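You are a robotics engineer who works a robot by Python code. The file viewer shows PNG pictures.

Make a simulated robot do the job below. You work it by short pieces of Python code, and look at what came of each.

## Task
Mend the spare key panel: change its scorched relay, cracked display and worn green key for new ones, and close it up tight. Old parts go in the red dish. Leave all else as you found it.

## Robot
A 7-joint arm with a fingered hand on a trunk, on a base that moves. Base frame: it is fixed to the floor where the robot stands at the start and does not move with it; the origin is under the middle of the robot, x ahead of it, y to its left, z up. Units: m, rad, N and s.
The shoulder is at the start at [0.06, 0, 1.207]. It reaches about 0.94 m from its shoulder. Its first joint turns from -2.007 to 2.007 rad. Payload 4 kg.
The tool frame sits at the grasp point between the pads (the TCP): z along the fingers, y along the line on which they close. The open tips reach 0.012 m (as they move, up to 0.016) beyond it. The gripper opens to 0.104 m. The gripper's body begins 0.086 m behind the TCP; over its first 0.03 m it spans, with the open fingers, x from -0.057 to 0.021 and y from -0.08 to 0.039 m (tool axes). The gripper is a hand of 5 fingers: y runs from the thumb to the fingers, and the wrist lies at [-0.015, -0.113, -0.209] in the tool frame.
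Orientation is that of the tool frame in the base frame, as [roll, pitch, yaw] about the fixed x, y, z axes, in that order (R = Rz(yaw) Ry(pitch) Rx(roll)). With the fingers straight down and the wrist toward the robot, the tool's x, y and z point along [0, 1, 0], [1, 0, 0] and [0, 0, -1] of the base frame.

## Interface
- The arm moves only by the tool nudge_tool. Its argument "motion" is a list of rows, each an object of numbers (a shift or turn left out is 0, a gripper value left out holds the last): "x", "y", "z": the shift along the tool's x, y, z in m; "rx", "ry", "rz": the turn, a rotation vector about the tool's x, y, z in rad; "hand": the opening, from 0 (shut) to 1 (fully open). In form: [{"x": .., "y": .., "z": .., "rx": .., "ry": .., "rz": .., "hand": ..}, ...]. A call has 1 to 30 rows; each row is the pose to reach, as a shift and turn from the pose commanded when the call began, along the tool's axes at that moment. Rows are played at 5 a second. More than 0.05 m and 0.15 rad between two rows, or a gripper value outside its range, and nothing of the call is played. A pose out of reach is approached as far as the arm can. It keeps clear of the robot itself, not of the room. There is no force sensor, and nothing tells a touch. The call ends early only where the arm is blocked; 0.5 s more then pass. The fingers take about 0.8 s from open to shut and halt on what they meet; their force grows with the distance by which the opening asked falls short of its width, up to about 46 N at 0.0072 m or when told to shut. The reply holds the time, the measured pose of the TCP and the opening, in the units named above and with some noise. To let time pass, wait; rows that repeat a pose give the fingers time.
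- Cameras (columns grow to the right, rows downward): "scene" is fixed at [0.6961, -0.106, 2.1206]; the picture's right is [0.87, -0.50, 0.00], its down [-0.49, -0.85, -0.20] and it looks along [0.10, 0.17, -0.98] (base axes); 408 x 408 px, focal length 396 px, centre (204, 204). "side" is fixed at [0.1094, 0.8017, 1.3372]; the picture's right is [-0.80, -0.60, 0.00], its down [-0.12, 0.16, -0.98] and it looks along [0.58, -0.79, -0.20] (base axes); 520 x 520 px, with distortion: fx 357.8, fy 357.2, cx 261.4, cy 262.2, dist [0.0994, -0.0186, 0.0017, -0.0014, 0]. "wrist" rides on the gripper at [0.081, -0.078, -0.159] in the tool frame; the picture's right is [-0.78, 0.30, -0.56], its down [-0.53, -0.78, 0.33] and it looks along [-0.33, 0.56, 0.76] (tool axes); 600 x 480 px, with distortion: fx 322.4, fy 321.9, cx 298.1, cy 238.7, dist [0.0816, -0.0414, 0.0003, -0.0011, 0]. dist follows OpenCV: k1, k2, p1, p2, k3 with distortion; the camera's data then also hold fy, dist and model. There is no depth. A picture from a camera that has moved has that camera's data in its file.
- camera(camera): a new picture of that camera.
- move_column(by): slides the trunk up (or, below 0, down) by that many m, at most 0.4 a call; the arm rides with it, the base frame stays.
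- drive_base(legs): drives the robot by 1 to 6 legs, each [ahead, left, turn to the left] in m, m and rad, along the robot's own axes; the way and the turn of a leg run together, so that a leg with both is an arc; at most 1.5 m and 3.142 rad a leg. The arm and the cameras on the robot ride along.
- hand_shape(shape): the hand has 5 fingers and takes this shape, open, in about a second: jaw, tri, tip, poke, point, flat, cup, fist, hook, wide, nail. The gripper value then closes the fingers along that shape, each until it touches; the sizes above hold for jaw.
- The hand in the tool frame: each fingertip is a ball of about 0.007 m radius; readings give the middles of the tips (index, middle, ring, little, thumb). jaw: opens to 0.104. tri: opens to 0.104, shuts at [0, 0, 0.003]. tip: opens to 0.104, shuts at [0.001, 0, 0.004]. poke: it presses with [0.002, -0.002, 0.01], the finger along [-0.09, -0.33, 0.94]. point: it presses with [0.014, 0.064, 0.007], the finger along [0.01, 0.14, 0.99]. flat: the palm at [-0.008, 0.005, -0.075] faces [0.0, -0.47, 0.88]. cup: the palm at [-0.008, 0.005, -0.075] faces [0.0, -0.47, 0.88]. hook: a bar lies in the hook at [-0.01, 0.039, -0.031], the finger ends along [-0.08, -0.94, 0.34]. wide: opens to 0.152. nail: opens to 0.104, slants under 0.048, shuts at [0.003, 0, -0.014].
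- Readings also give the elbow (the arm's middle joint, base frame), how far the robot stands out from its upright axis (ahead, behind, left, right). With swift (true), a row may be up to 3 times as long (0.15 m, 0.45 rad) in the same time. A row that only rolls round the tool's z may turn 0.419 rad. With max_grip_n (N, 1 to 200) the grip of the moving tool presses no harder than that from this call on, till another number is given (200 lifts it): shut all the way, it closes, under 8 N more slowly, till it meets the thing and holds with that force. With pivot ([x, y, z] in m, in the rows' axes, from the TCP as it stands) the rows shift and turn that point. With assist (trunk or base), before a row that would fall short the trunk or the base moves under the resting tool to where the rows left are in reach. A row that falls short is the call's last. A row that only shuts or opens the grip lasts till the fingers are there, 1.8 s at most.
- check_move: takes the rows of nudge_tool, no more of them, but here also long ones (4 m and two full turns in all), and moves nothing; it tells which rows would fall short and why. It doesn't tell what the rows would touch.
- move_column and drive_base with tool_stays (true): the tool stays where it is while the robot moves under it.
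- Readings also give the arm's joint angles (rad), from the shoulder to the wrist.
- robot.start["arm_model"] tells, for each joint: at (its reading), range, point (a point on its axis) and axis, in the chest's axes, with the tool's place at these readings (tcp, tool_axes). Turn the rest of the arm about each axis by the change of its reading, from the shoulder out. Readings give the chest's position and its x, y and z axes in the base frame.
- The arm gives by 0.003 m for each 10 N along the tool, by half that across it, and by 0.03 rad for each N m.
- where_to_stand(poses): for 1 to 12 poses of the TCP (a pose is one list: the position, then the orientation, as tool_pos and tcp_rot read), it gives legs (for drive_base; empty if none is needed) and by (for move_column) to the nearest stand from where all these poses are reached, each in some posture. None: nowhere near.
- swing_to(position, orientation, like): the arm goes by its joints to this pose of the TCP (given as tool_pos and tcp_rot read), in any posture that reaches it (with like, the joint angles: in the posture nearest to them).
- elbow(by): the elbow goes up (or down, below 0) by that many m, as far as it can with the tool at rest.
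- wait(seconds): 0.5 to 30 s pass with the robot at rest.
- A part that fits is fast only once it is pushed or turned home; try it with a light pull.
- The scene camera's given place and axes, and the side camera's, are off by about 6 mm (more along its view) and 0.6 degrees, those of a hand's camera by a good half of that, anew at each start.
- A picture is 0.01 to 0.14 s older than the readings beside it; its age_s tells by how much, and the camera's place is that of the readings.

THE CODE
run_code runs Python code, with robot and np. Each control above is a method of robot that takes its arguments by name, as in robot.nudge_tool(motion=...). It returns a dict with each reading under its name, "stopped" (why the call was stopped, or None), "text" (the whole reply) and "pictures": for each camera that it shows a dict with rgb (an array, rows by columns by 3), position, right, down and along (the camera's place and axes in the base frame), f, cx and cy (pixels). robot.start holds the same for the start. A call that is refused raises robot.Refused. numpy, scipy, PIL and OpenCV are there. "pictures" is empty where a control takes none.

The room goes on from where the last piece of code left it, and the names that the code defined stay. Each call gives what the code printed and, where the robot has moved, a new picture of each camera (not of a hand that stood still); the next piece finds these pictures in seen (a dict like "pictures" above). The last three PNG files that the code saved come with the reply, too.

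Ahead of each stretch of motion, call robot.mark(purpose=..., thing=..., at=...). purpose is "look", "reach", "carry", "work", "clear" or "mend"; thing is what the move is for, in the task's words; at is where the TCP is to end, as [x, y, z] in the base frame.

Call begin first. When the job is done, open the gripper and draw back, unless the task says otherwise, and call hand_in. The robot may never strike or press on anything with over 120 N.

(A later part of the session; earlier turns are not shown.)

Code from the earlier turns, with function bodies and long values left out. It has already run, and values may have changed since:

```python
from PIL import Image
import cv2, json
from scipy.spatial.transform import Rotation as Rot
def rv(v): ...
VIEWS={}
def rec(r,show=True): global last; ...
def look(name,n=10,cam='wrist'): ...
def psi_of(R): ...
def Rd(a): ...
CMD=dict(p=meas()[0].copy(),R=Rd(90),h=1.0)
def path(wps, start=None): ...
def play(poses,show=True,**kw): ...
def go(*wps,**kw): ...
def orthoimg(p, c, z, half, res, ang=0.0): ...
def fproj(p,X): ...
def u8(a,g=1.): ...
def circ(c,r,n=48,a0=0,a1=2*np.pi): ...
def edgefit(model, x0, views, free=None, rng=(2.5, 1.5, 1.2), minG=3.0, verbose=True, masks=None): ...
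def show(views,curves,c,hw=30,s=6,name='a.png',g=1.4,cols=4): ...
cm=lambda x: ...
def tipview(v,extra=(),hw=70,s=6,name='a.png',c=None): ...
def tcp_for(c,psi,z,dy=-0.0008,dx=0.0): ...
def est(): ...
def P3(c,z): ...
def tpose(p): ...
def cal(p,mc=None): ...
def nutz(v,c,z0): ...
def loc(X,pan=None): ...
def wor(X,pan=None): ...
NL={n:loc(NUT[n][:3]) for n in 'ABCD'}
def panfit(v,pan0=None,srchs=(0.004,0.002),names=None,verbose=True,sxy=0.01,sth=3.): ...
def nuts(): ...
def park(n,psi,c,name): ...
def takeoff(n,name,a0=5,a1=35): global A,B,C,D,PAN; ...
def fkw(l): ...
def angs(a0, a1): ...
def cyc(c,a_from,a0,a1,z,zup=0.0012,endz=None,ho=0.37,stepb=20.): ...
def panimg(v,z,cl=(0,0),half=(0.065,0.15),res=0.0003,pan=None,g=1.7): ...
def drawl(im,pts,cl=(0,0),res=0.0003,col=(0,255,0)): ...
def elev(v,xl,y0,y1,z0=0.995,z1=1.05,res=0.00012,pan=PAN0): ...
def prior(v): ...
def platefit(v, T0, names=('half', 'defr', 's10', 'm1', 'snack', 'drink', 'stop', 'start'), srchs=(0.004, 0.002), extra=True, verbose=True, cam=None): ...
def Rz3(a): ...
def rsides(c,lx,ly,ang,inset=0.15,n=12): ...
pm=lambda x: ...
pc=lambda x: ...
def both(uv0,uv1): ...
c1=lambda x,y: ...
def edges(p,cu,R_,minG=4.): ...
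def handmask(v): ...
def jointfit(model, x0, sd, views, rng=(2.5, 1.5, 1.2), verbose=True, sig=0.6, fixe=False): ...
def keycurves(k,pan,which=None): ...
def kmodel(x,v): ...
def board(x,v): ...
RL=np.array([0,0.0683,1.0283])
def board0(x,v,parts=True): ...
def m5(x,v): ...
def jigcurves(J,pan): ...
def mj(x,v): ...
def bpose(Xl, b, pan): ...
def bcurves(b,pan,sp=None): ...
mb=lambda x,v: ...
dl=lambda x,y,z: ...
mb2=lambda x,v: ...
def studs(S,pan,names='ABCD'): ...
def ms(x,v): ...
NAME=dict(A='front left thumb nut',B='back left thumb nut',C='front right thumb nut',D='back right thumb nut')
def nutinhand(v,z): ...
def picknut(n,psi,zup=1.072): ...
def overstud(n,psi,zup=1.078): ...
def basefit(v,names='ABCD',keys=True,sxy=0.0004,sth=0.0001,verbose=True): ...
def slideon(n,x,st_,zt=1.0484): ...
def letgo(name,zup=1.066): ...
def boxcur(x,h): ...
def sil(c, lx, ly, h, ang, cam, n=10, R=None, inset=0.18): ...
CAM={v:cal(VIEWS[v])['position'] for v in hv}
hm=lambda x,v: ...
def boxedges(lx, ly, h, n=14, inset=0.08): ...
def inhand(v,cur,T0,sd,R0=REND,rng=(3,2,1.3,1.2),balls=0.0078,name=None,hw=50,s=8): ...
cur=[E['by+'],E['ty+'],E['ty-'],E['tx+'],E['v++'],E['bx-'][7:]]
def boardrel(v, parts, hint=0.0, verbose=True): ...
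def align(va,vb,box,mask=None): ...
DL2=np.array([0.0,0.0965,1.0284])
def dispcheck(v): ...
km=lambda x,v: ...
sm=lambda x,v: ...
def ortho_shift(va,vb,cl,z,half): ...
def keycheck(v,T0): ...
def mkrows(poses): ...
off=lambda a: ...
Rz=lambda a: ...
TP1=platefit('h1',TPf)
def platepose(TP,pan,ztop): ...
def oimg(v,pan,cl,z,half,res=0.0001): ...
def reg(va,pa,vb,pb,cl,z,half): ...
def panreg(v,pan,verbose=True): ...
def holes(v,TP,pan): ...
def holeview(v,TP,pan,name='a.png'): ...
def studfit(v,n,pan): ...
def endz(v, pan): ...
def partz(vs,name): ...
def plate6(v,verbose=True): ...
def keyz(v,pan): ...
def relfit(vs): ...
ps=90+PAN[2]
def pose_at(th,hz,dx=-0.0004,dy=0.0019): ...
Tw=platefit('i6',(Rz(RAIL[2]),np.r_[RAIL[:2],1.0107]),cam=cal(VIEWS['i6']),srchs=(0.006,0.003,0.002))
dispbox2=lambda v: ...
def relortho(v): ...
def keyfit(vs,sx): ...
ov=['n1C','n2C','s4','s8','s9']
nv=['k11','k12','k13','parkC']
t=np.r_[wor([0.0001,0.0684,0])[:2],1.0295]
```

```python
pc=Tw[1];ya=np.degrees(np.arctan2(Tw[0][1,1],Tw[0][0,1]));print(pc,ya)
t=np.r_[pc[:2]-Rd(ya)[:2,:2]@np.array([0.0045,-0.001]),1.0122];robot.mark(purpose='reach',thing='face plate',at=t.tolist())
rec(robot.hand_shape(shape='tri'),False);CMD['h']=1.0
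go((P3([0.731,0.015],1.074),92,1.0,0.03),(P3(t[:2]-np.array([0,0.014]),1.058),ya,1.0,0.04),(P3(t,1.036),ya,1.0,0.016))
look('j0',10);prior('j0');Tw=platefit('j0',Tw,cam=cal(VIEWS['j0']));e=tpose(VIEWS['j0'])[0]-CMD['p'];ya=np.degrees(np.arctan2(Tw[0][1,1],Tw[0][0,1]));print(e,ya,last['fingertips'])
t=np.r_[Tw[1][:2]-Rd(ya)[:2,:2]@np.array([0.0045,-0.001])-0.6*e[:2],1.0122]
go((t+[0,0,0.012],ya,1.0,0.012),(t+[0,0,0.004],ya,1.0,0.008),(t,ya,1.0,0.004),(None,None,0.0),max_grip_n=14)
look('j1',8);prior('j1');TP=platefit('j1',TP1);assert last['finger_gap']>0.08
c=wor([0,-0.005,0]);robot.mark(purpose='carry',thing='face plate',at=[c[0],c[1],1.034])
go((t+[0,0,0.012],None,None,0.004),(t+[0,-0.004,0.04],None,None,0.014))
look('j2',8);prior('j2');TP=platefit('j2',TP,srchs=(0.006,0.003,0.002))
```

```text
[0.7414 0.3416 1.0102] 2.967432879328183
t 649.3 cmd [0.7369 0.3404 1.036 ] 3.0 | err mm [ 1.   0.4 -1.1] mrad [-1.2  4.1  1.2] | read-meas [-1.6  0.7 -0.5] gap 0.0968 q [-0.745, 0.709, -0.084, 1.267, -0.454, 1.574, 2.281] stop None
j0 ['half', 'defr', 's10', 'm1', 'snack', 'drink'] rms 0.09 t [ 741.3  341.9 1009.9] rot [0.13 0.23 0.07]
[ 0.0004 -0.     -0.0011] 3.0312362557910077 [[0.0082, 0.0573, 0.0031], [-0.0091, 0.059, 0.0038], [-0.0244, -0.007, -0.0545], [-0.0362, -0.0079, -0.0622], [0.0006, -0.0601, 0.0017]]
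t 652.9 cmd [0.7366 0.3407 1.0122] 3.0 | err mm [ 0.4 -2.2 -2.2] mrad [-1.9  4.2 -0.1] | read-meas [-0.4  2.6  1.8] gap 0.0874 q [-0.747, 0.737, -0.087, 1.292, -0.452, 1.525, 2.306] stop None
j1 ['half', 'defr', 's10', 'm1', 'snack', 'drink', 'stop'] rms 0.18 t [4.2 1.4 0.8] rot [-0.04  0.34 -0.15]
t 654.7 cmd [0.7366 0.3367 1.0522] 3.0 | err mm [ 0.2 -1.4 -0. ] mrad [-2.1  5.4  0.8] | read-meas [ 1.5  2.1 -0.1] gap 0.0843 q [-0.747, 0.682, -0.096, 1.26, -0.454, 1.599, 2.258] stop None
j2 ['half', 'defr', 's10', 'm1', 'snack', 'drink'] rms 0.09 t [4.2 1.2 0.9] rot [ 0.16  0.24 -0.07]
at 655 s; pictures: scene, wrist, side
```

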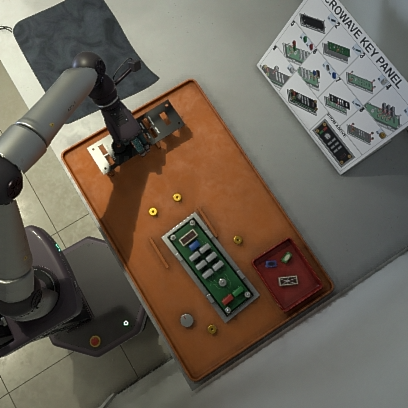

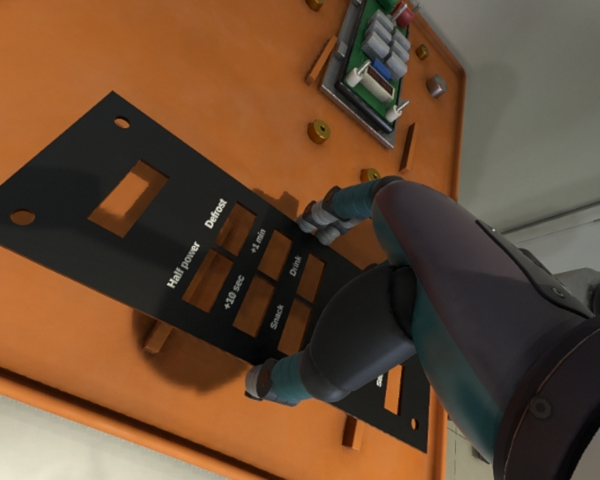

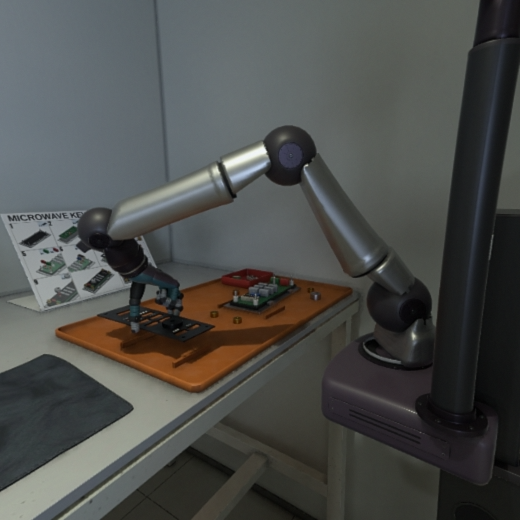

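```python
print(last['fingertips'])
PAN=np.array([0.7386,-0.0785,7.25]);pt,Rt=platepose(TP,PAN,1.068)
go((P3([0.7366,0.29],1.082),Rz(8-90)@TP[0].T,None,0.025,0.1),(P3(pt[:2]+np.array([0,0.03]),1.088),Rt,None,0.03,0.11),(pt+[0,0.004,0.01],Rt,None,0.015),(pt,Rt,None,0.006),(None,None,None))
look('j3',14);prior('j3');TP=platefit('j3',TP,srchs=(0.008,0.005,0.003,0.002));pj=panreg('j3',PAN);print(pj,tpose(VIEWS['j3'])[0]-CMD['p'],last['fingertips']);holes('j3',TP,pj);
```

```text
[[0.0089, 0.0521, 0.0036], [-0.0091, 0.0517, 0.004], [-0.0254, -0.0033, -0.066], [-0.037, -0.0043, -0.0705], [0.0005, -0.0487, 0.0029]]
t 660.3 cmd [ 0.7379 -0.0828  1.0689] 97.0 | err mm [0.9 0.4 0.1] mrad [-3.6  2.3 -3.9] | read-meas [ 0.4 -0.5 -0.9] gap 0.0848 q [0.459, 0.26, -0.117, 1.845, 0.749, 0.632, -1.215] stop None
j3 ['half', 'defr', 's10', 'm1', 'snack', 'drink'] rms 0.08 t [4.2 1.1 1.2] rot [ 0.24  1.72 -0.02]
[array([ 0.47, -0.33,  0.96]), array([0.35, 0.02, 0.69]), array([ 0.28, -0.12,  0.89])]
[array([ 0.01, -0.08,  0.96]), array([0.02, 0.28, 0.69]), array([-0.08,  0.12,  0.9 ])]
[ 0.7391 -0.0787  7.2144] [ 0.0013 -0.0006 -0.    ] [[0.0089, 0.0521, 0.0036], [-0.0091, 0.0517, 0.004], [-0.0254, -0.0033, -0.066], [-0.037, -0.0043, -0.0705], [0.0005, -0.0487, 0.0029]]
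{'A': ([1.04, -0.41], np.float64(1.0711)), 'B': ([1.03, -0.59], np.float64(1.0706)), 'C': ([0.35, -0.33], np.float64(1.0646)), 'D': ([0.35, -0.5], np.float64(1.0642))}
at 660 s; pictures: scene, wrist, side
```

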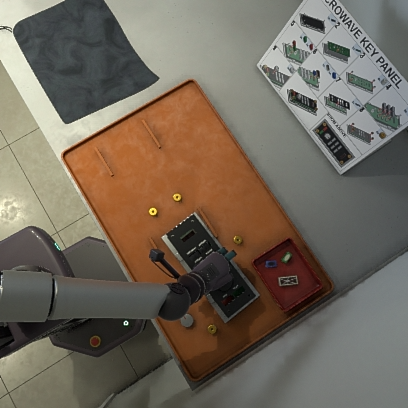

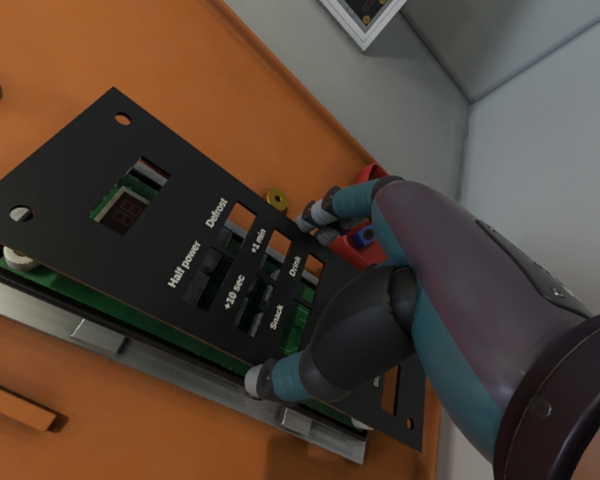

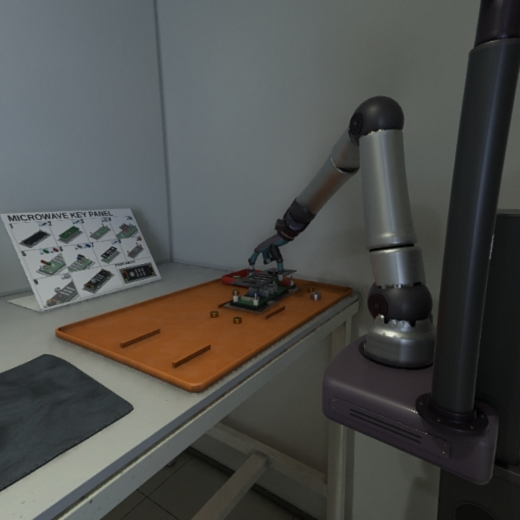

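```python
def platestep(v,TP,pan,ztop,gain=0.7,tgt=(-0.0002,0.00015)):
    tp,R=tpose(VIEWS[v]);e=tp-CMD['p'];eR=Rot.from_matrix(R@CMD['R'].T).as_rotvec()
    Rt=Rz(pan[2])@TP[0].T;p=np.r_[wor([*tgt,0],pan)[:2],ztop]-Rt@TP[1]
    return p-np.r_[e[:2]*gain,0],rv(-gain*eR)@Rt
pt,Rt=platestep('j3',TP,np.r_[pj[:2],7.24],1.0548,0.6)
go((pt+[0,0,0.007],Rt,None,0.004,0.02),(pt,Rt,None,0.003),(None,None,None))
look('j4',16);prior('j4');TP=platefit('j4',TP);pj=panreg('j4',PAN,False);print(pj,tpose(VIEWS['j4'])[0]-CMD['p']);holes('j4',TP,pj);holeview('j4',TP,pj)
```

```text
t 661.7 cmd [ 0.7374 -0.0825  1.0562] 97.1 | err mm [ 0.5 -0.4  0.5] mrad [-2.   0.4  4.4] | read-meas [ 1.   2.2 -1.6] gap 0.0848 q [0.469, 0.267, -0.098, 1.878, 0.789, 0.578, -1.281] stop None
j4 ['half', 'defr', 's10', 'm1', 'snack', 'drink'] rms 0.08 t [4.3 1.1 1.2] rot [0.01 0.03 0.01]
[ 0.7392 -0.0787  7.336 ] [ 0.0012 -0.     -0.    ]
{'A': ([-0.55, 0.33], np.float64(1.0548)), 'B': ([-0.55, 0.65], np.float64(1.0549)), 'C': ([0.66, 0.33], np.float64(1.0547)), 'D': ([0.66, 0.66], np.float64(1.0547))}
at 662 s; pictures: scene, wrist, side, a.png
```

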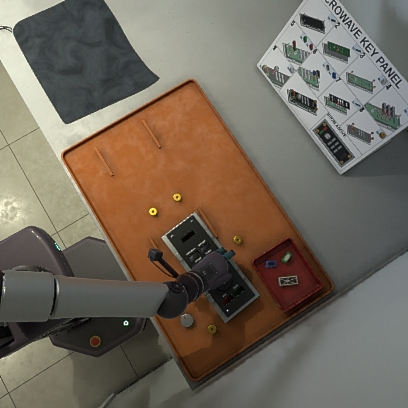

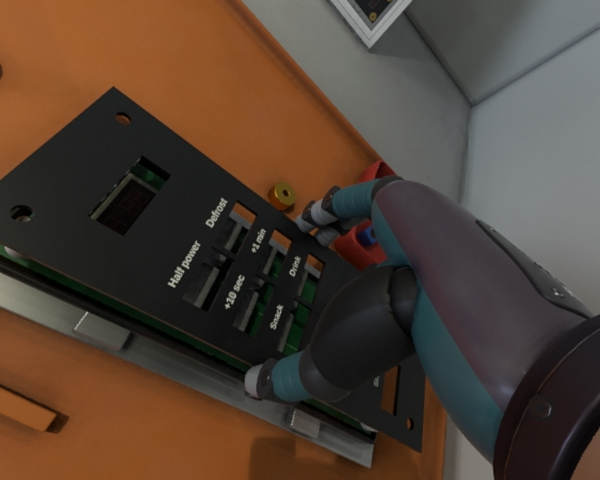

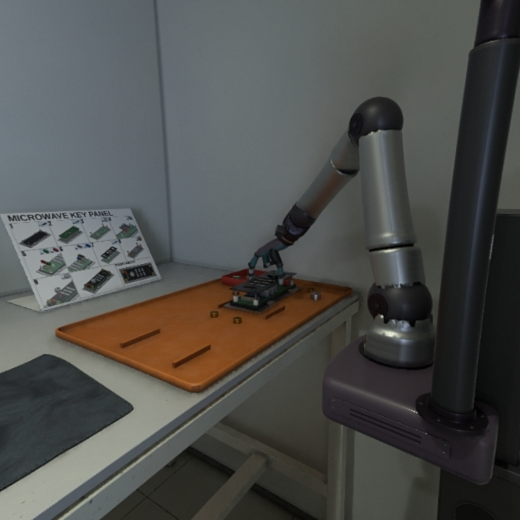

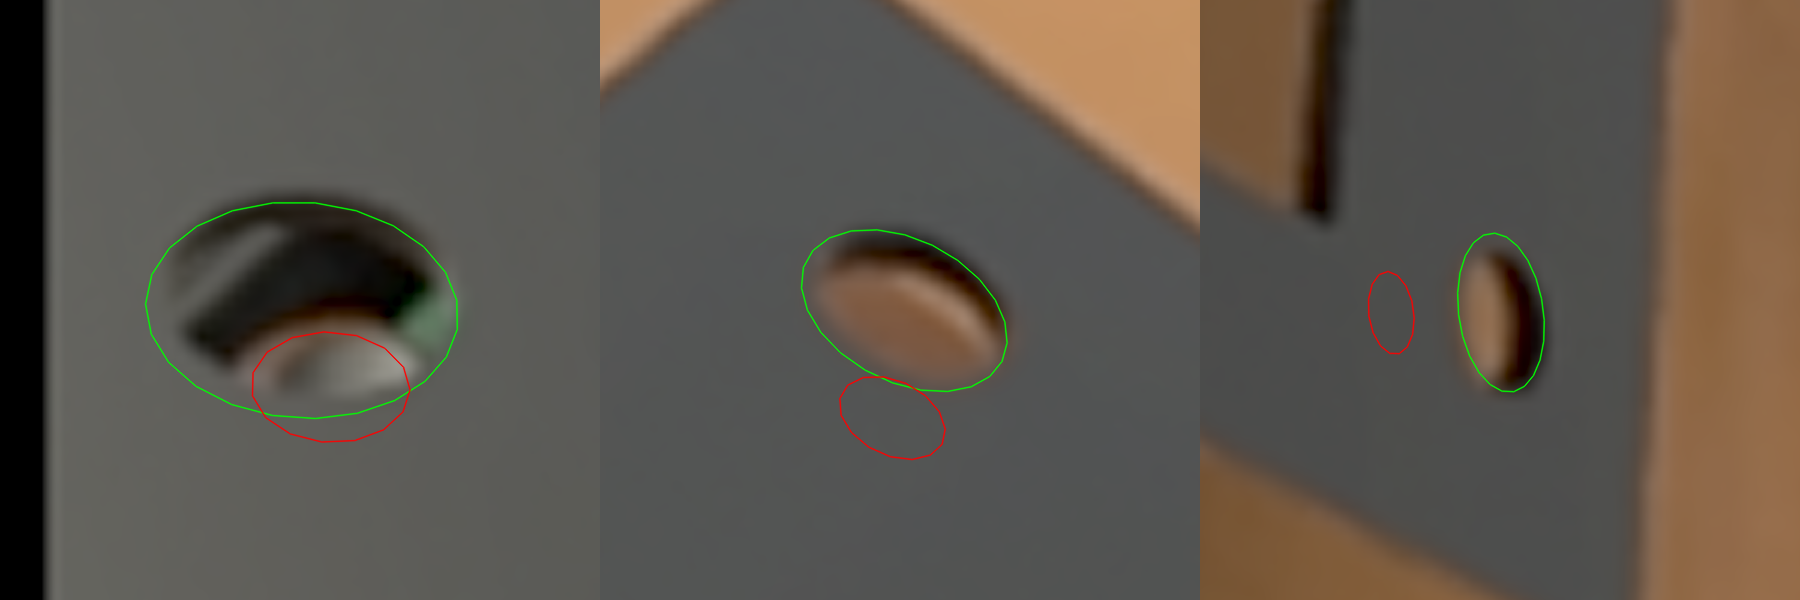

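```python
t=CMD['p']+dl(-0.0002,-0.0005,0);Rt2=Rz(-0.2)@CMD['R'];robot.mark(purpose='work',thing='face plate',at=[t[0],t[1],1.0335])
go((t+[0,0,-0.002],Rt2,None,0.002),(t+[0,0,-0.013],None,None,0.002),(None,None,None))
look('j5',12);prior('j5');TP=platefit('j5',TP,srchs=(0.006,0.003,0.002));pj=panreg('j5',PAN,False);print(pj);holes('j5',TP,pj);holeview('j5',TP,pj)
```

```text
t 663.7 cmd [ 0.7373 -0.0831  1.0432] 96.9 | err mm [ 0.1 -0.4 -0.1] mrad [-0.9  2.7 -0.8] | read-meas [-0.3  0.9 -0.6] gap 0.0848 q [0.48, 0.288, -0.086, 1.894, 0.822, 0.546, -1.316] stop None
j5 ['half', 'defr', 's10', 'm1', 'snack', 'drink'] rms 0.09 t [4.3 1.1 1.4] rot [ 0.06 -3.08 -0.18]
[ 0.7383 -0.0787  7.3286]
{'A': ([-0.19, -0.75], np.float64(1.0353)), 'B': ([-0.19, -0.84], np.float64(1.0351)), 'C': ([-0.5, -0.42], np.float64(1.0478)), 'D': ([-0.51, -0.52], np.float64(1.0476))}
at 664 s; pictures: scene, wrist, side, a.png
```

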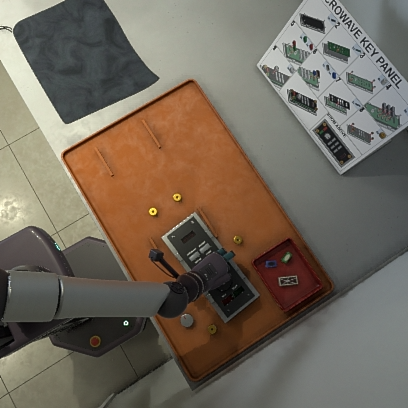

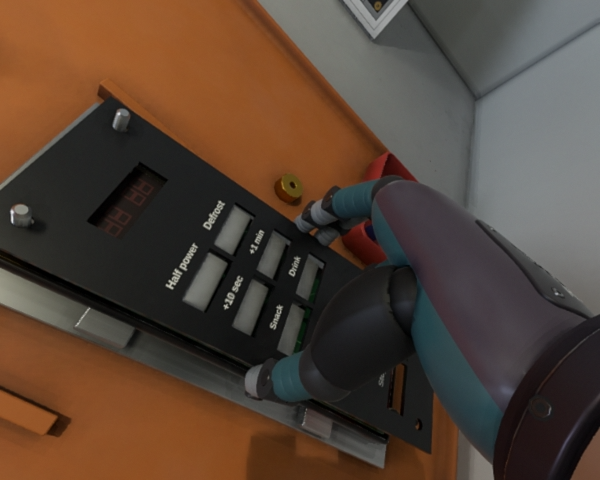

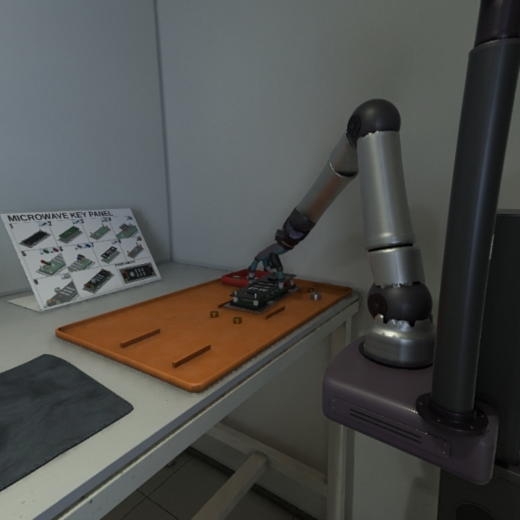

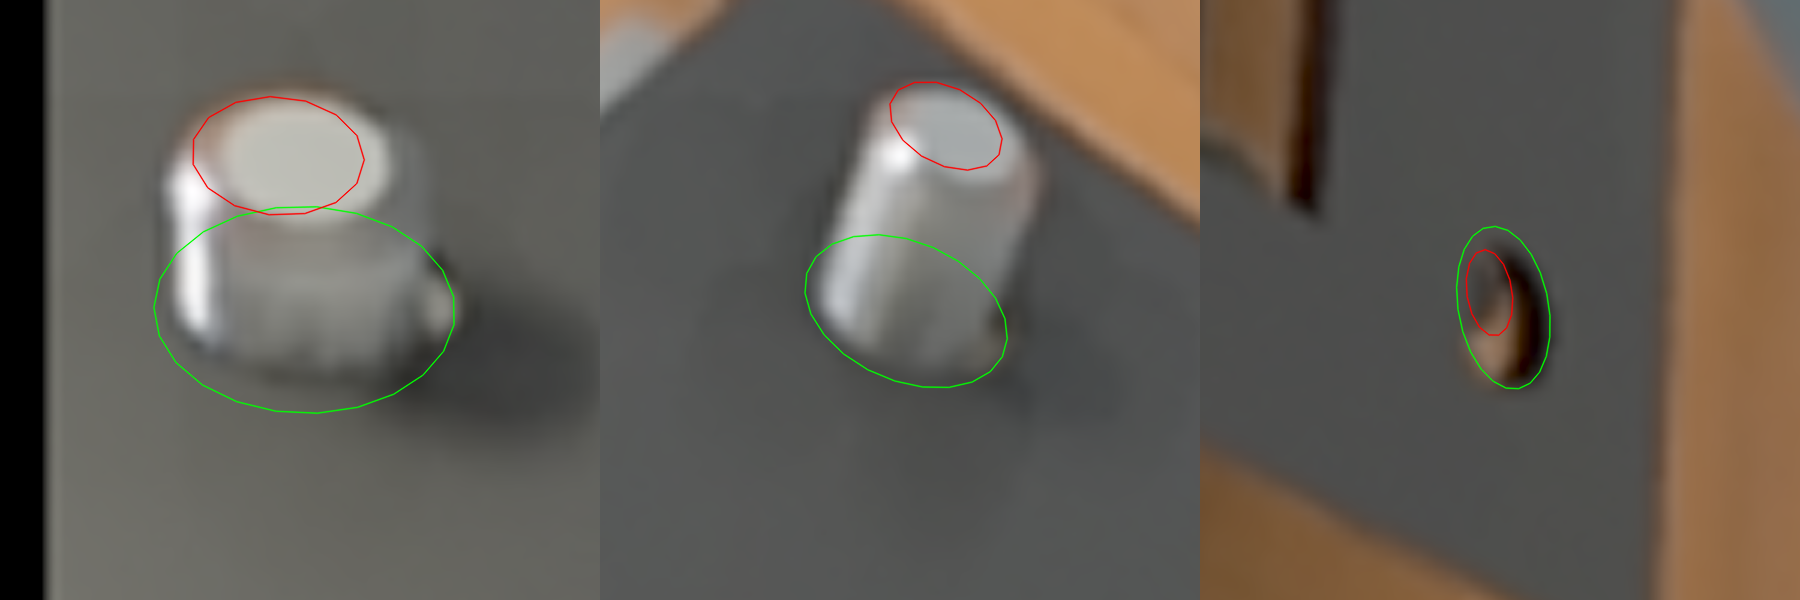

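```python
print(CMD['p'],last['clock'])
t=CMD['p']+dl(0.0008,0.0002,0);Rt2=Rz(0.12)@CMD['R']
go((t,Rt2,None,0.002),(t+[0,0,-0.004],None,None,0.0014),(None,None,None))
look('j6',12);prior('j6');TP=platefit('j6',TP,srchs=(0.006,0.003,0.002));pj=panreg('j6',PAN,False);print(pj);holes('j6',TP,pj);holeview('j6',TP,pj)
```

```text
[ 0.7373 -0.0831  1.0432] 663.7
t 664.8 cmd [ 0.7381 -0.0828  1.0392] 97.0 | err mm [-0.2 -0.6 -0.5] mrad [-2.   1.2 -3.3] | read-meas [-0.6  1.7  0.9] gap 0.086 q [0.483, 0.295, -0.08, 1.899, 0.833, 0.538, -1.33] stop None
j6 ['half', 'defr', 's10', 'm1', 'snack', 'drink'] rms 0.08 t [4.2 0.6 1.3] rot [-0.08  3.06 -0.37]
[ 0.7384 -0.0787  7.3624]
{'A': ([-1.15, -0.41], np.float64(1.038)), 'B': ([-1.15, -0.08], np.float64(1.038)), 'C': ([0.05, -0.41], np.float64(1.0379)), 'D': ([0.05, -0.08], np.float64(1.0379))}
at 665 s; pictures: scene, wrist, side, a.png
```

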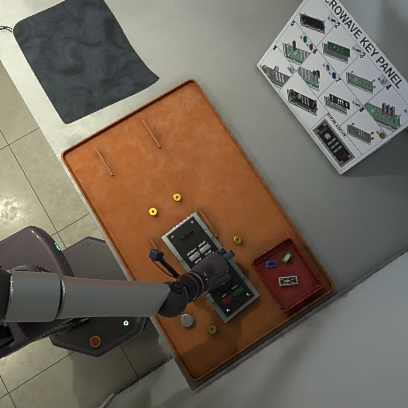

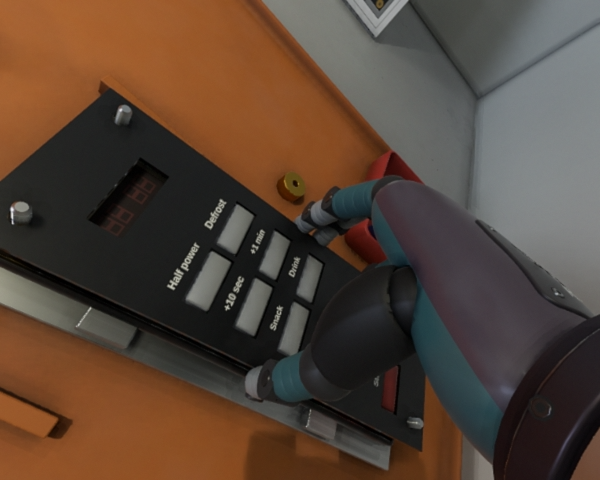

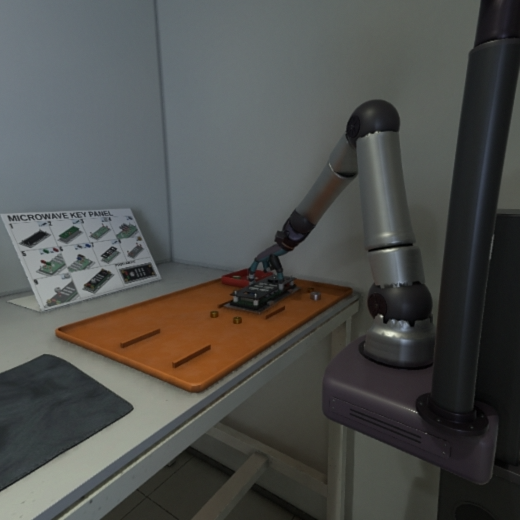

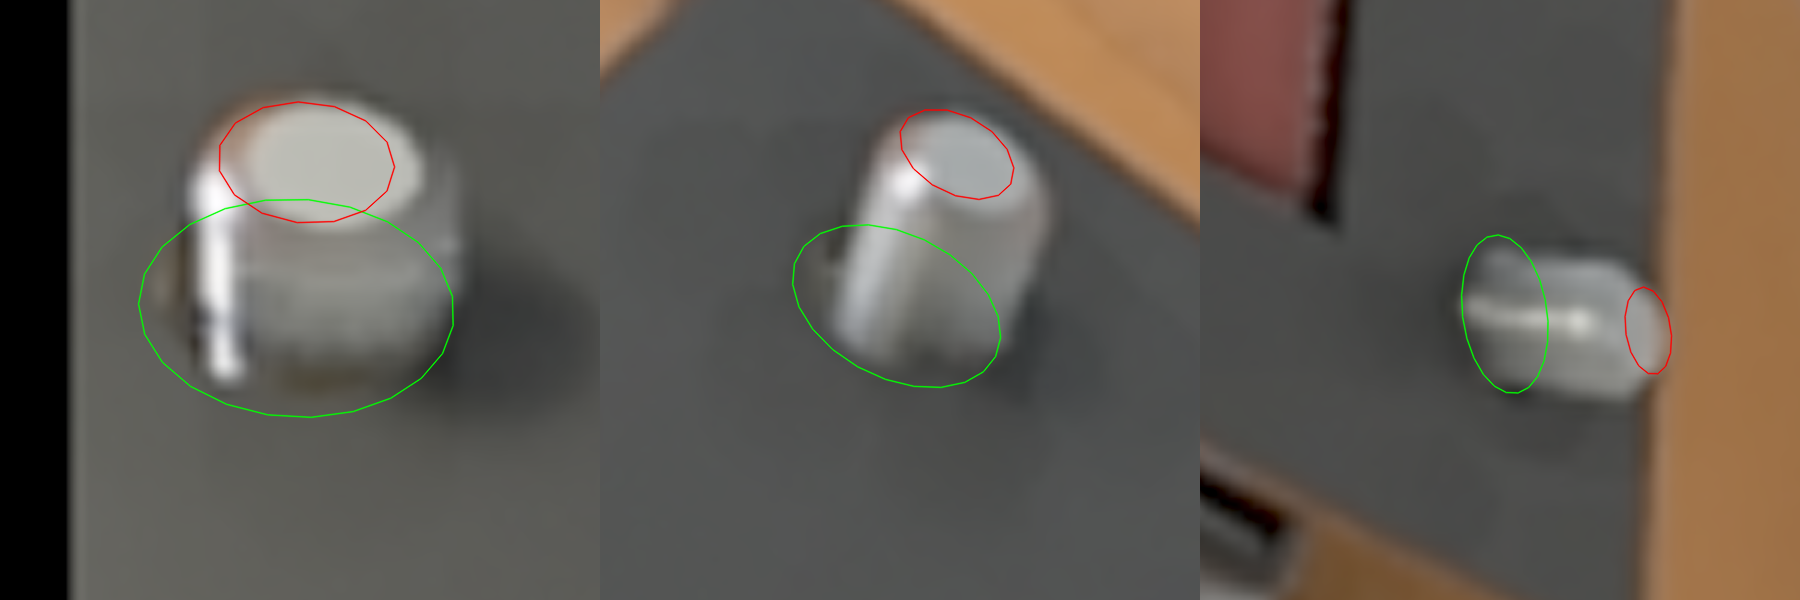

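```python
t=CMD['p']+dl(0.0002,0.0,0)
go((P3(t,1.033),None,None,0.0018),(None,None,None))
look('j7',10);prior('j7');TP=platefit('j7',TP,srchs=(0.006,0.003,0.002));H=holes('j7',TP,pj)
assert max(h[2] for h in H.values())<1.036
robot.mark(purpose='clear',thing='face plate',at=[t[0],t[1],1.066])
play([(CMD['p'],CMD['R'],1.0)]+path([(P3(t,1.048),None,1.0,0.008),(P3(t+[0.003,0.001,0],1.066),Rd(96),0.98,0.02)],start=(CMD['p'],CMD['R'],1.0)))
look('j8',14);prior('j8');PAN=panfit('j8',sxy=0.001,sth=0.3)
for v in['f0','h8','j8']:plate6(v)
Image.fromarray(np.vstack([np.hstack([show([v],[],[np.r_[wor(NL[n])[:2],1.038]],hw=28,s=8,name=None,g=1.8) for n in 'ABC']) for v in['f0','j8']])).save('a.png')
```

```text
t 666.1 cmd [ 0.7383 -0.0827  1.033 ] 97.0 | err mm [1.4 1.  0.7] mrad [ 0.4  1.4 -1.4] | read-meas [-2.2  0.6 -0.8] gap 0.0835 q [0.492, 0.307, -0.07, 1.906, 0.853, 0.524, -1.354] stop None
j7 ['half', 'defr', 's10', 'm1', 'snack', 'drink', 'stop'] rms 0.17 t [3.  1.3 0.2] rot [0.46 0.17 0.4 ]
{'A': ([1.27, -0.47], np.float64(1.0343)), 'B': ([1.27, -0.5], np.float64(1.0338)), 'C': ([1.14, -0.47], np.float64(1.0329)), 'D': ([1.14, -0.5], np.float64(1.0324))}
t 672.4 cmd [ 0.7413 -0.0817  1.066 ] 96.0 | err mm [-1.2 -0.2  0.2] mrad [-0.9  0.1 -1.8] | read-meas [1.1 1.1 0. ] gap 0.0998 q [0.452, 0.271, -0.119, 1.836, 0.737, 0.634, -1.178] stop None
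j8 panel [738.3 -80. ] 7.3 ['half', 'defr', 's10', 'm1', 'snack', 'drink', 'stop'] rms 0.2
f0 {'A': (np.float64(1.0337), [0.8, 0.0]), 'B': (np.float64(1.0348), [0.6, 0.2]), 'C': (np.float64(1.032), [1.0, 1.4])} labels only [np.float64(1.0329), np.float64(1.0328), np.float64(1.0314), np.float64(1.0313)]
h8 {'A': (np.float64(1.0353), [0.8, 0.1]), 'B': (np.float64(1.0364), [0.6, 0.3]), 'C': (np.float64(1.0313), [0.8, 1.9])} labels only [np.float64(1.0342), np.float64(1.0342), np.float64(1.0307), np.float64(1.0307)]
j8 {'A': (np.float64(1.0347), [-1.1, 0.8]), 'B': (np.float64(1.0358), [1.7, 1.3]), 'C': (np.float64(1.0324), [1.3, 1.8])} labels only [np.float64(1.0338), np.float64(1.0333), np.float64(1.0329), np.float64(1.0323)]
at 672 s; pictures: scene, wrist, side, a.png
```

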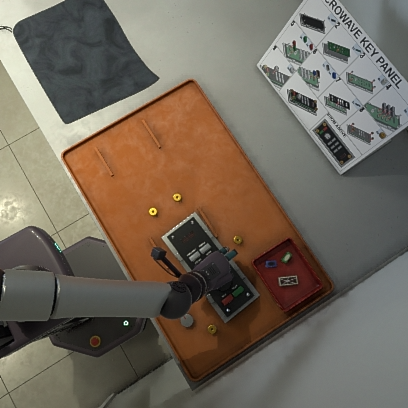

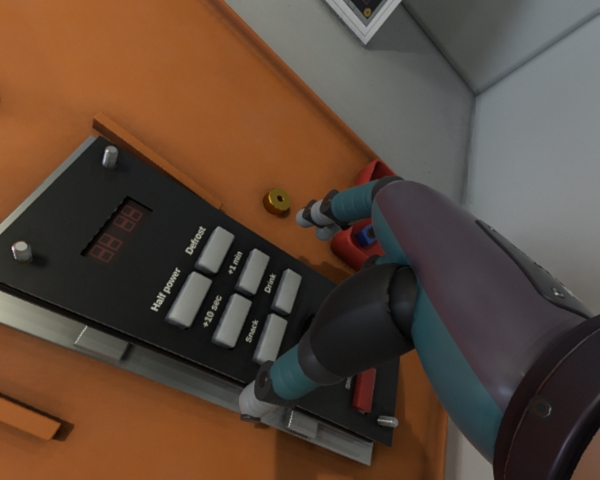

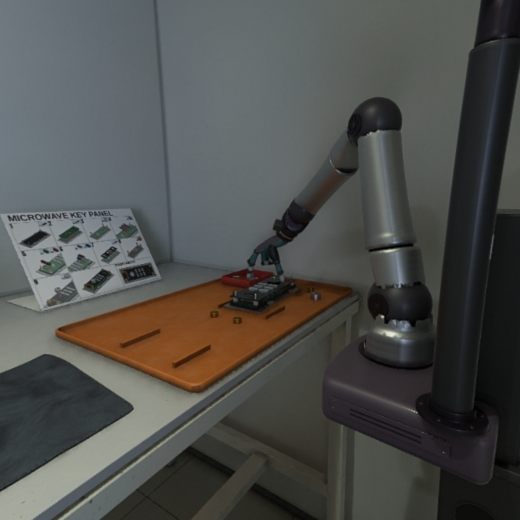

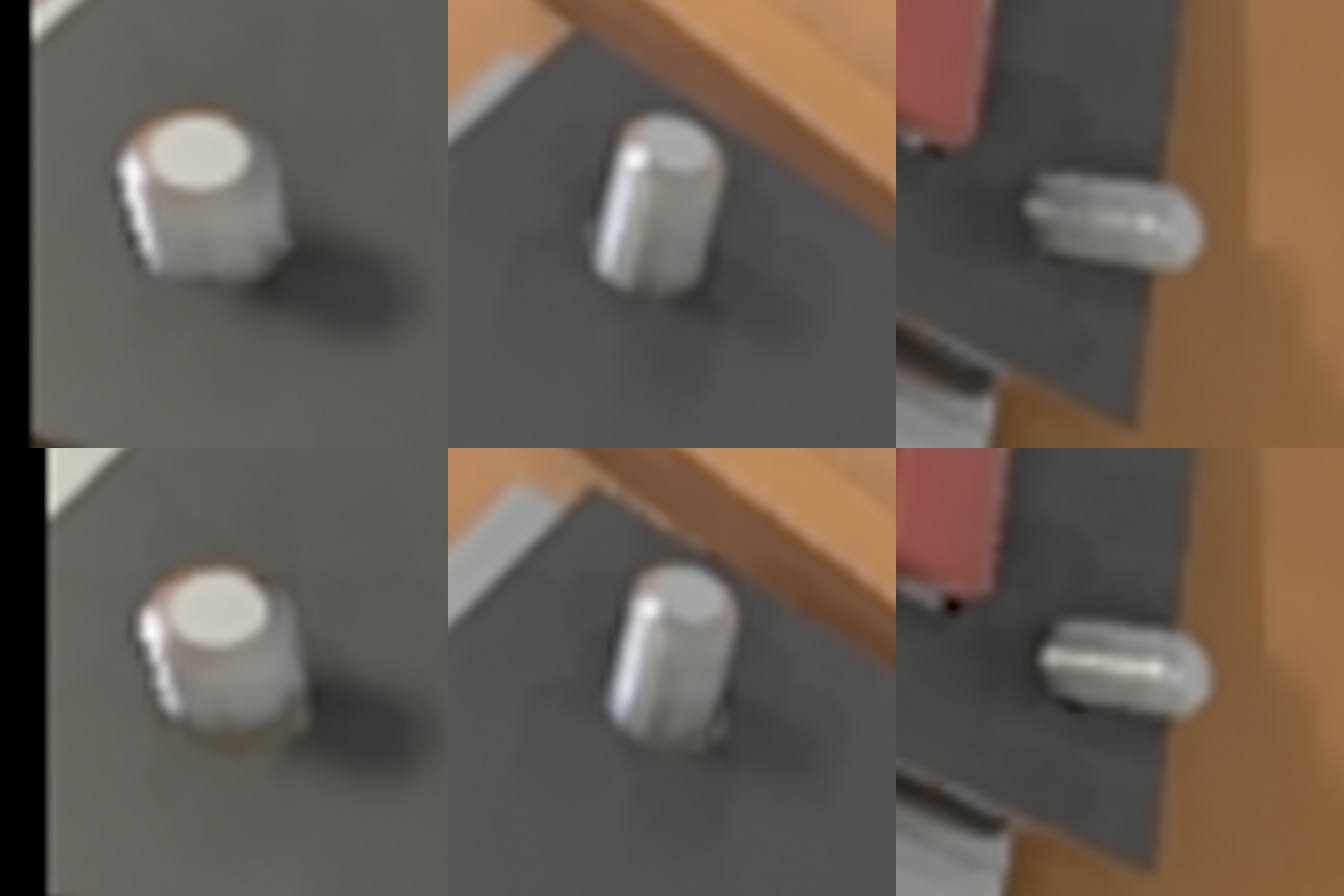

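```python
PAN=np.array([0.7386,-0.0787,7.27]);PAN=basefit('j8',names='AB',keys=False,sxy=0.0006,sth=0.0001);print(PAN)
picknut('D',80)
v=overstud('D',88)
def align(n,v):
    pan=basefit(v,names=n,keys=False,sxy=0.0006,sth=0.0001,verbose=False)
    x,T=nutinhand(v,0.001);st_=studfit(v,n,pan)
    print('pan',pan,'stud seen',st_[:2],'model',wor(NL[n],pan)[:2],'nut',x[:3],'in hand',T)
    Image.fromarray(tipview(v,cm(x)+[(circ(st_[:3],0.0021,16),(255,0,0))],hw=50,s=8,name=None)).save('a.png');return x,st_,pan
x,st_,pan=align('D',v)
```

```text
joint [738.73 -79.17   7.19] n [73] med 0.25
[ 0.7387 -0.0792  7.1941]
t 674.2 cmd [ 0.8435 -0.0562  1.032 ] 80.0 | err mm [ 0.3 -2.3 -0.6] mrad [1.3 4.6 1. ] | read-meas [0.4 1.6 0.4] gap 0.0368 q [0.155, 0.497, -0.239, 1.637, 0.518, 0.426, -0.564] stop None
nut seen [ 0.8423 -0.0568] was [ 0.8435 -0.0562] hand err [ 0.0007 -0.0023 -0.0001]
t 676.9 cmd [ 0.8427 -0.0556  1.0087] 80.0 | err mm [-0.5  0.9 -0.6] mrad [0.9 4.4 1.4] | read-meas [-0.4  0.1 -0.4] gap 0.0165 q [0.185, 0.525, -0.197, 1.667, 0.548, 0.365, -0.604] stop None
gap 0.0165
t 679.6 cmd [ 0.7873 -0.1948  1.064 ] 88.0 | err mm [0.1 0.7 0.1] mrad [ 2.4  2.6 -0.5] | read-meas [ 0.6  0.6 -0.4] gap 0.015 q [0.599, 0.51, -0.11, 1.501, 0.681, 0.71, -1.075] stop None
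gap 0.015
pan [ 0.739  -0.0792  7.2684] stud seen [ 0.7863 -0.1959] model [ 0.7869 -0.1947] nut [ 0.7865 -0.1944  1.0634] in hand [ 0.0001 -0.0012  0.001 ]
at 680 s; pictures: scene, wrist, side, a.png
```

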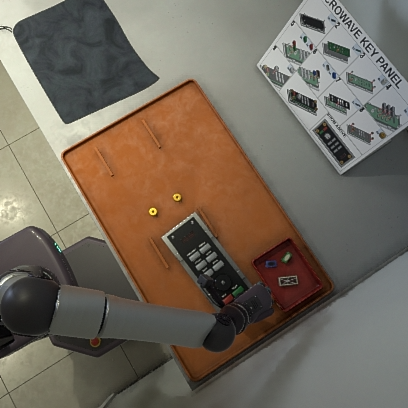

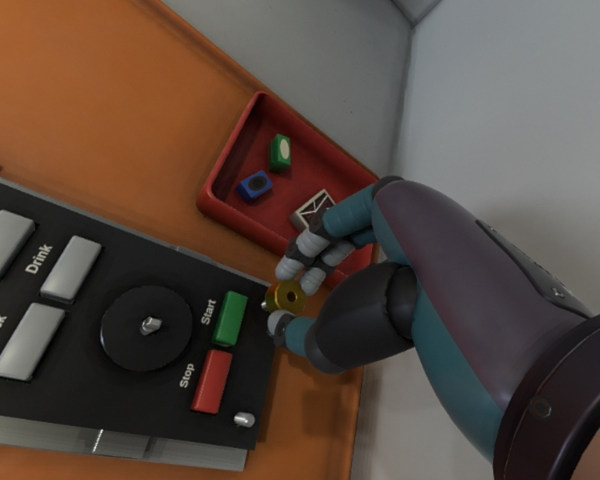

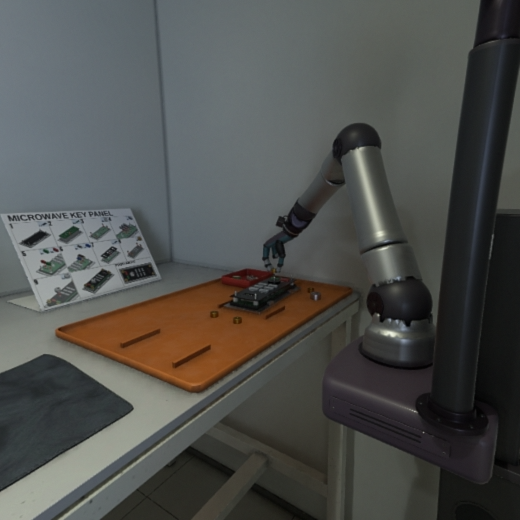

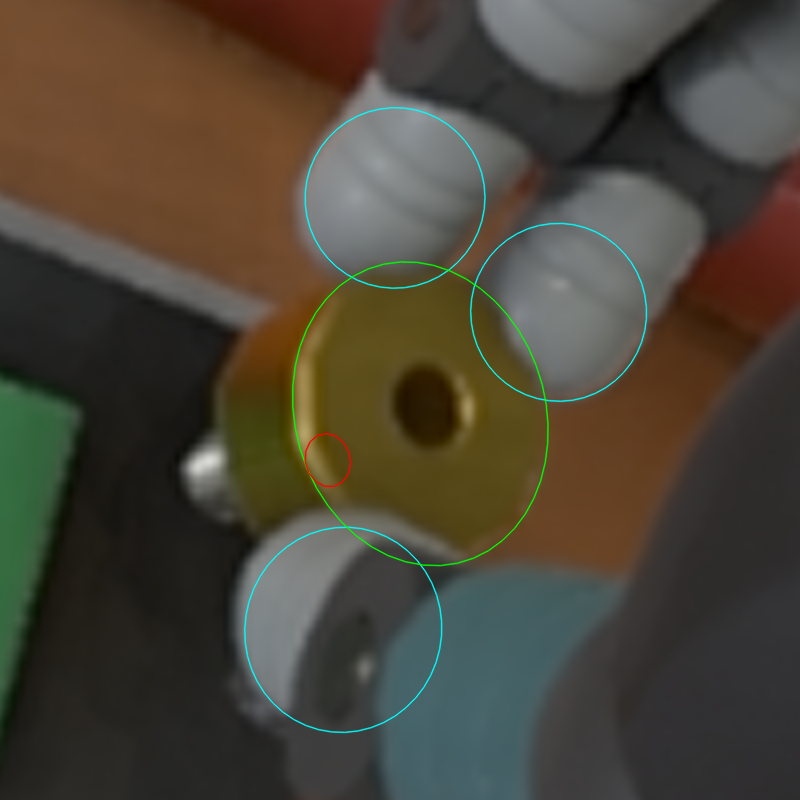

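```python
def nutfit(v,z0=0.0005):
    tp,R=tpose(VIEWS[v]);c0=tp+R@[0,-0.001,z0];cam=cal(VIEWS[v])['position'];a0=np.arctan2(*(cam-c0)[1::-1])
    arc=lambda c,r,a,b,n:np.c_[c[0]+r*np.cos(np.linspace(a,b,n)),c[1]+r*np.sin(np.linspace(a,b,n)),np.full(n,c[2])]
    m=lambda x:[circ(x[:3],0.0028,20),arc(x[:3]-[0,0,0.0108],0.0112,a0-0.55,a0+0.75,14),arc(x[:3],0.0112,a0+np.pi-0.1,a0+np.pi+0.75,12)]
    x=edgefit(m,c0,[v],rng=(2.5,1.5,1.2),verbose=False);return x,R.T@(x-tp),m
def align(n,v,other):
    pan=basefit(v,names=other,keys=False,sxy=0.001,sth=0.00008,verbose=False)
    st_=wor(NL[n],pan);so=[studfit(v,o,pan)[:2]-wor(NL[o],pan)[:2] for o in other]
    x,T,m=nutfit(v);print('pan',pan,'other stud residual',so,'stud',st_[:2],'nut',x,'in hand',T)
    Image.fromarray(np.hstack([tipview(v,m(x)+[(circ([*st_[:2],z],0.003,16),(255,0,0)) for z in(1.0327,1.0462)],hw=50,s=7,name=None)]+[show([v],[(circ([*wor(NL[o],pan)[:2],z],r_,16),(255,0,0)) for z,r_ in((1.0327,0.003),(1.0472,0.0021))],[np.r_[wor(NL[o],pan)[:2],1.04]],hw=50,s=7,name=None) for o in other[:1]])).save('a.png');return x,st_,pan
x,st_,pan=align('D',v,'C')
```

```text
pan [ 0.739  -0.0785  7.2383] other stud residual [array([ 0.0003, -0.    ])] stud [ 0.7869 -0.1941] nut [ 0.7856 -0.1933  1.0659] in hand [ 0.0014 -0.0023 -0.0014]
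at 680 s; pictures: a.png
```

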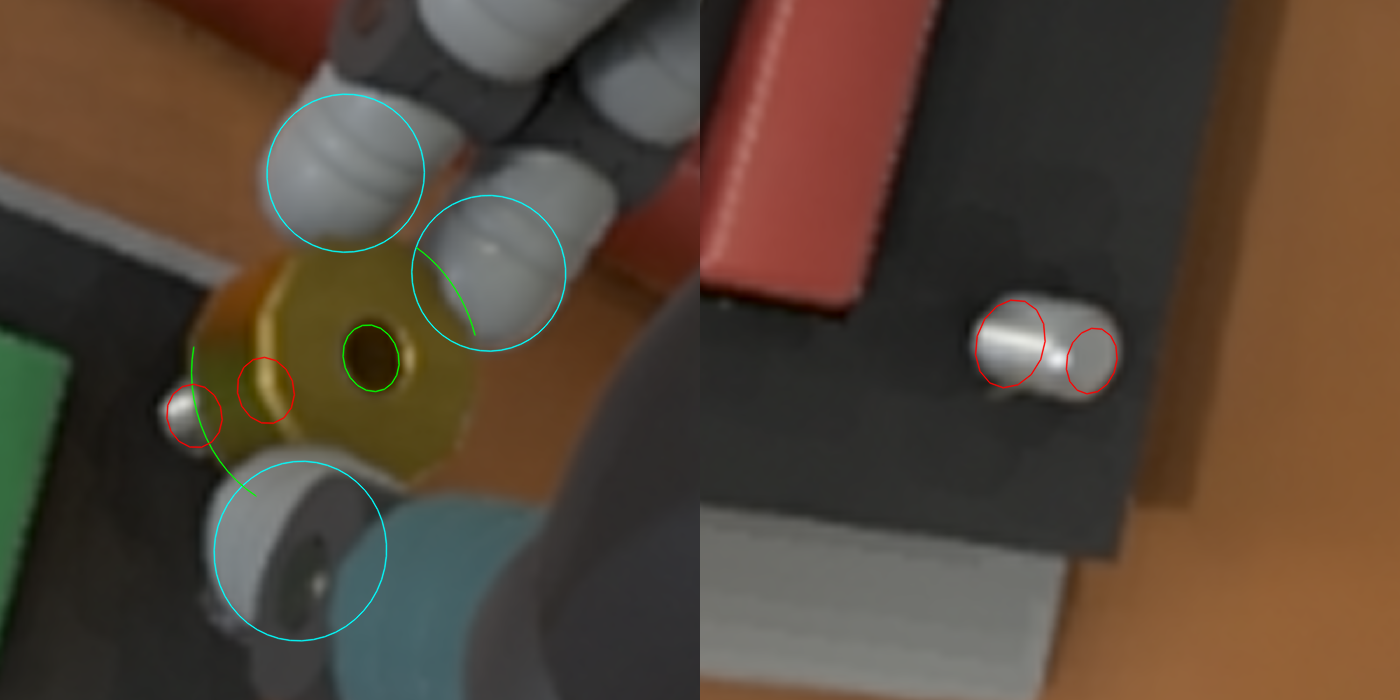

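```python
def nutfit(v,z0=0.0004):
    tp,R=tpose(VIEWS[v]);c0=tp+R@[0,-0.001,z0];cam=cal(VIEWS[v])['position'];a0=np.arctan2(*(cam-c0)[1::-1])
    arc=lambda c,r,a,b,n:np.c_[c[0]+r*np.cos(np.linspace(a,b,n)),c[1]+r*np.sin(np.linspace(a,b,n)),np.full(n,c[2])]
    m=lambda x:[circ(x[:3],0.0029,20),arc(x[:3]-[0,0,0.0108],0.0112,a0-0.55,a0+0.55,12)]
    x=edgefit(m,c0,[v],free=[0,1],rng=(3,2,1.2),verbose=False);return x,R.T@(x-tp),m
x,T,m=nutfit(v);print(x,T);PAN=np.array([0.7389,-0.0787,7.24])
robot.mark(purpose='work',thing=NAME['D'],at=[st_[0],st_[1],1.0466])
v2,dz=slideon('D',x,st_+[0.0002,0,0])
print(nutz(v2,wor(NL['D'],basefit(v2,names='C',keys=False,sxy=0.001,sth=0.00008)),1.0484))
tipview(v2,hw=60,s=6,name='a.png');
```

```text
[ 0.7867 -0.1943  1.0641] [ 0.0003 -0.0012  0.0004]
t 680.9 cmd [ 0.7877 -0.1946  1.0484] 88.0 | err mm [0.7 1.1 0.7] mrad [ 5.   2.5 -0.6] | read-meas [-0.5  1.4  0.1] gap 0.015 q [0.609, 0.529, -0.094, 1.517, 0.7, 0.679, -1.103] stop None
dz 0.001032747679867052 gap 0.015
joint [739.05 -77.93   7.26] n [40] med 0.18
1.0480638831675018
at 681 s; pictures: scene, wrist, side, a.png
```

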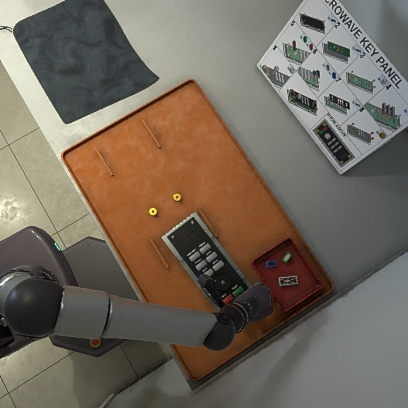

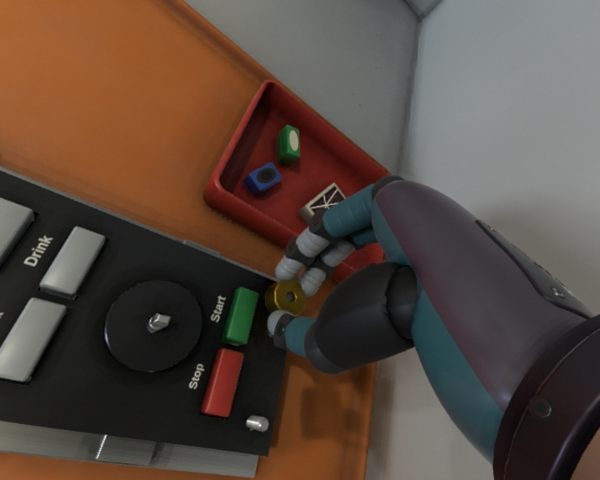

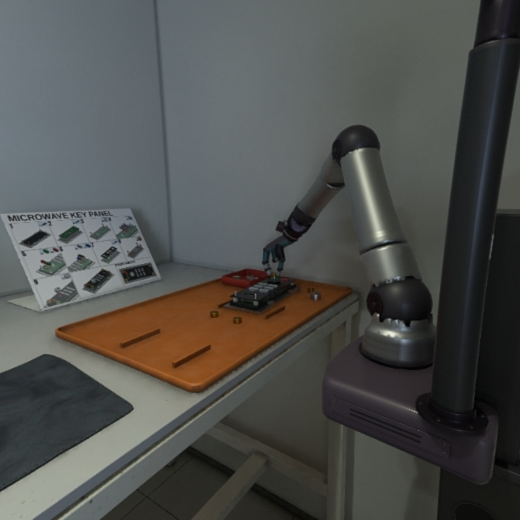

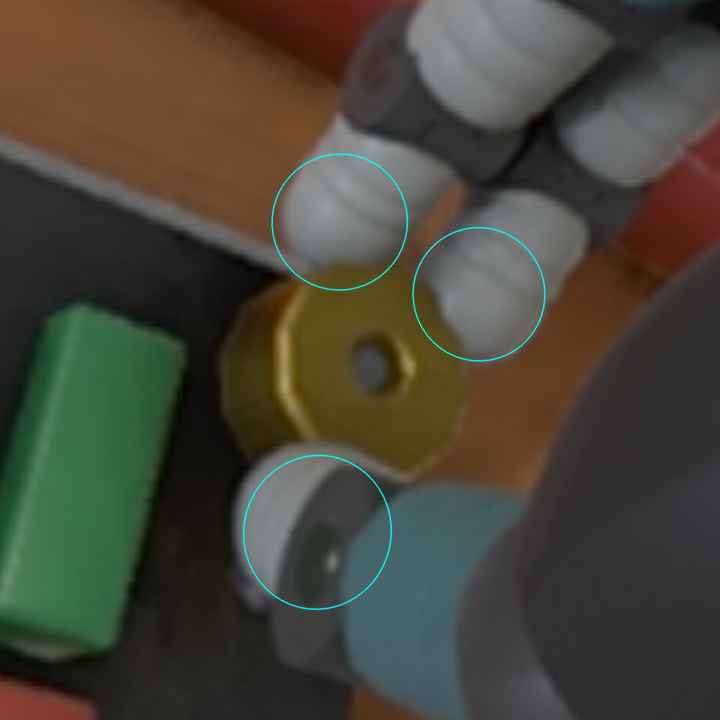

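```python
def stroke_rows(c,a0,a1,z0,z1):
    A=angs(a0,a1);return [(tcp_for(c,a,z0+(z1-z0)*(a-a0)/(a1-a0),dy=-0.001),Rd(a),0.0) for a in A]
def cycle_rows(c,a_from,a0,a1,z,zend=None,ho=0.37,stepb=21.):
    zu=z+0.0012;pf=CMD['p'].copy();pc=tcp_for(c,a0,z,dy=-0.001)
    out=[(P3(c,zu),Rd(a_from),ho)];n=int(np.ceil(abs(a0-a_from)/stepb))
    out+=[(P3(c,zu),Rd(a_from+(a0-a_from)*i/n),ho) for i in range(1,n+1)]
    out+=[(pc,Rd(a0),ho-0.05),(pc,Rd(a0),0.0)]
    return out+stroke_rows(c,a0,a1,z,z if zend is None else zend)
CN={'D':np.array([0.7871,-0.1940,0])};TURN={'D':0}
c=CN['D'];rows=stroke_rows(c,88,-72,1.0481,1.0478)
play(rows+[(rows[-1][0]+[0,0,0.002],Rd(-72),None),(rows[-1][0]+[0,0,0.004],Rd(-72),None),(rows[-1][0]+[0,0,0.004],Rd(-72),None)],max_grip_n=9);TURN['D']+=160
look('nD1',10);prior('nD1');print('dz',est()-CMD['p'])
def nutstate(v,c,z,show_=True):
    cam=cal(VIEWS[v])['position'];a0=np.arctan2(*(cam[:2]-c[:2])[::-1])
    arc=lambda c,r,a,b,n:np.c_[c[0]+r*np.cos(np.linspace(a,b,n)),c[1]+r*np.sin(np.linspace(a,b,n)),np.full(n,c[2])]
    m=lambda x:[circ([x[0],x[1],1.0472],0.0021,20),arc(x[:3]-[0,0,0.0108],0.0112,a0-0.55,a0+0.55,12),arc(x[:3],0.0112,a0+np.pi-1.5,a0+np.pi-0.5,12)]
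    x=edgefit(m,[c[0],c[1],z],[v],free=[0,1],rng=(3,2),verbose=False);x=edgefit(m,x,[v],rng=(1.5,1.2),verbose=False)
    return x,m
x,m=nutstate('nD1',c,1.048);print(x);tipview('nD1',m(x),hw=50,s=8,name='a.png');
```

```text
t 684.6 cmd [ 0.7861 -0.1943  1.0518] -72.0 | err mm [ 0.3 -0.2 -2. ] mrad [-0.8  3.7  2. ] | read-meas [-0.1  1.1 -0.4] gap 0.014 q [0.049, 1.23, -1.267, 0.695, 0.538, 1.953, 1.979] stop None
dz [ 0.0005 -0.0004 -0.0019]
[ 0.7877 -0.1951  1.0481]
at 685 s; pictures: scene, wrist, side, a.png
```

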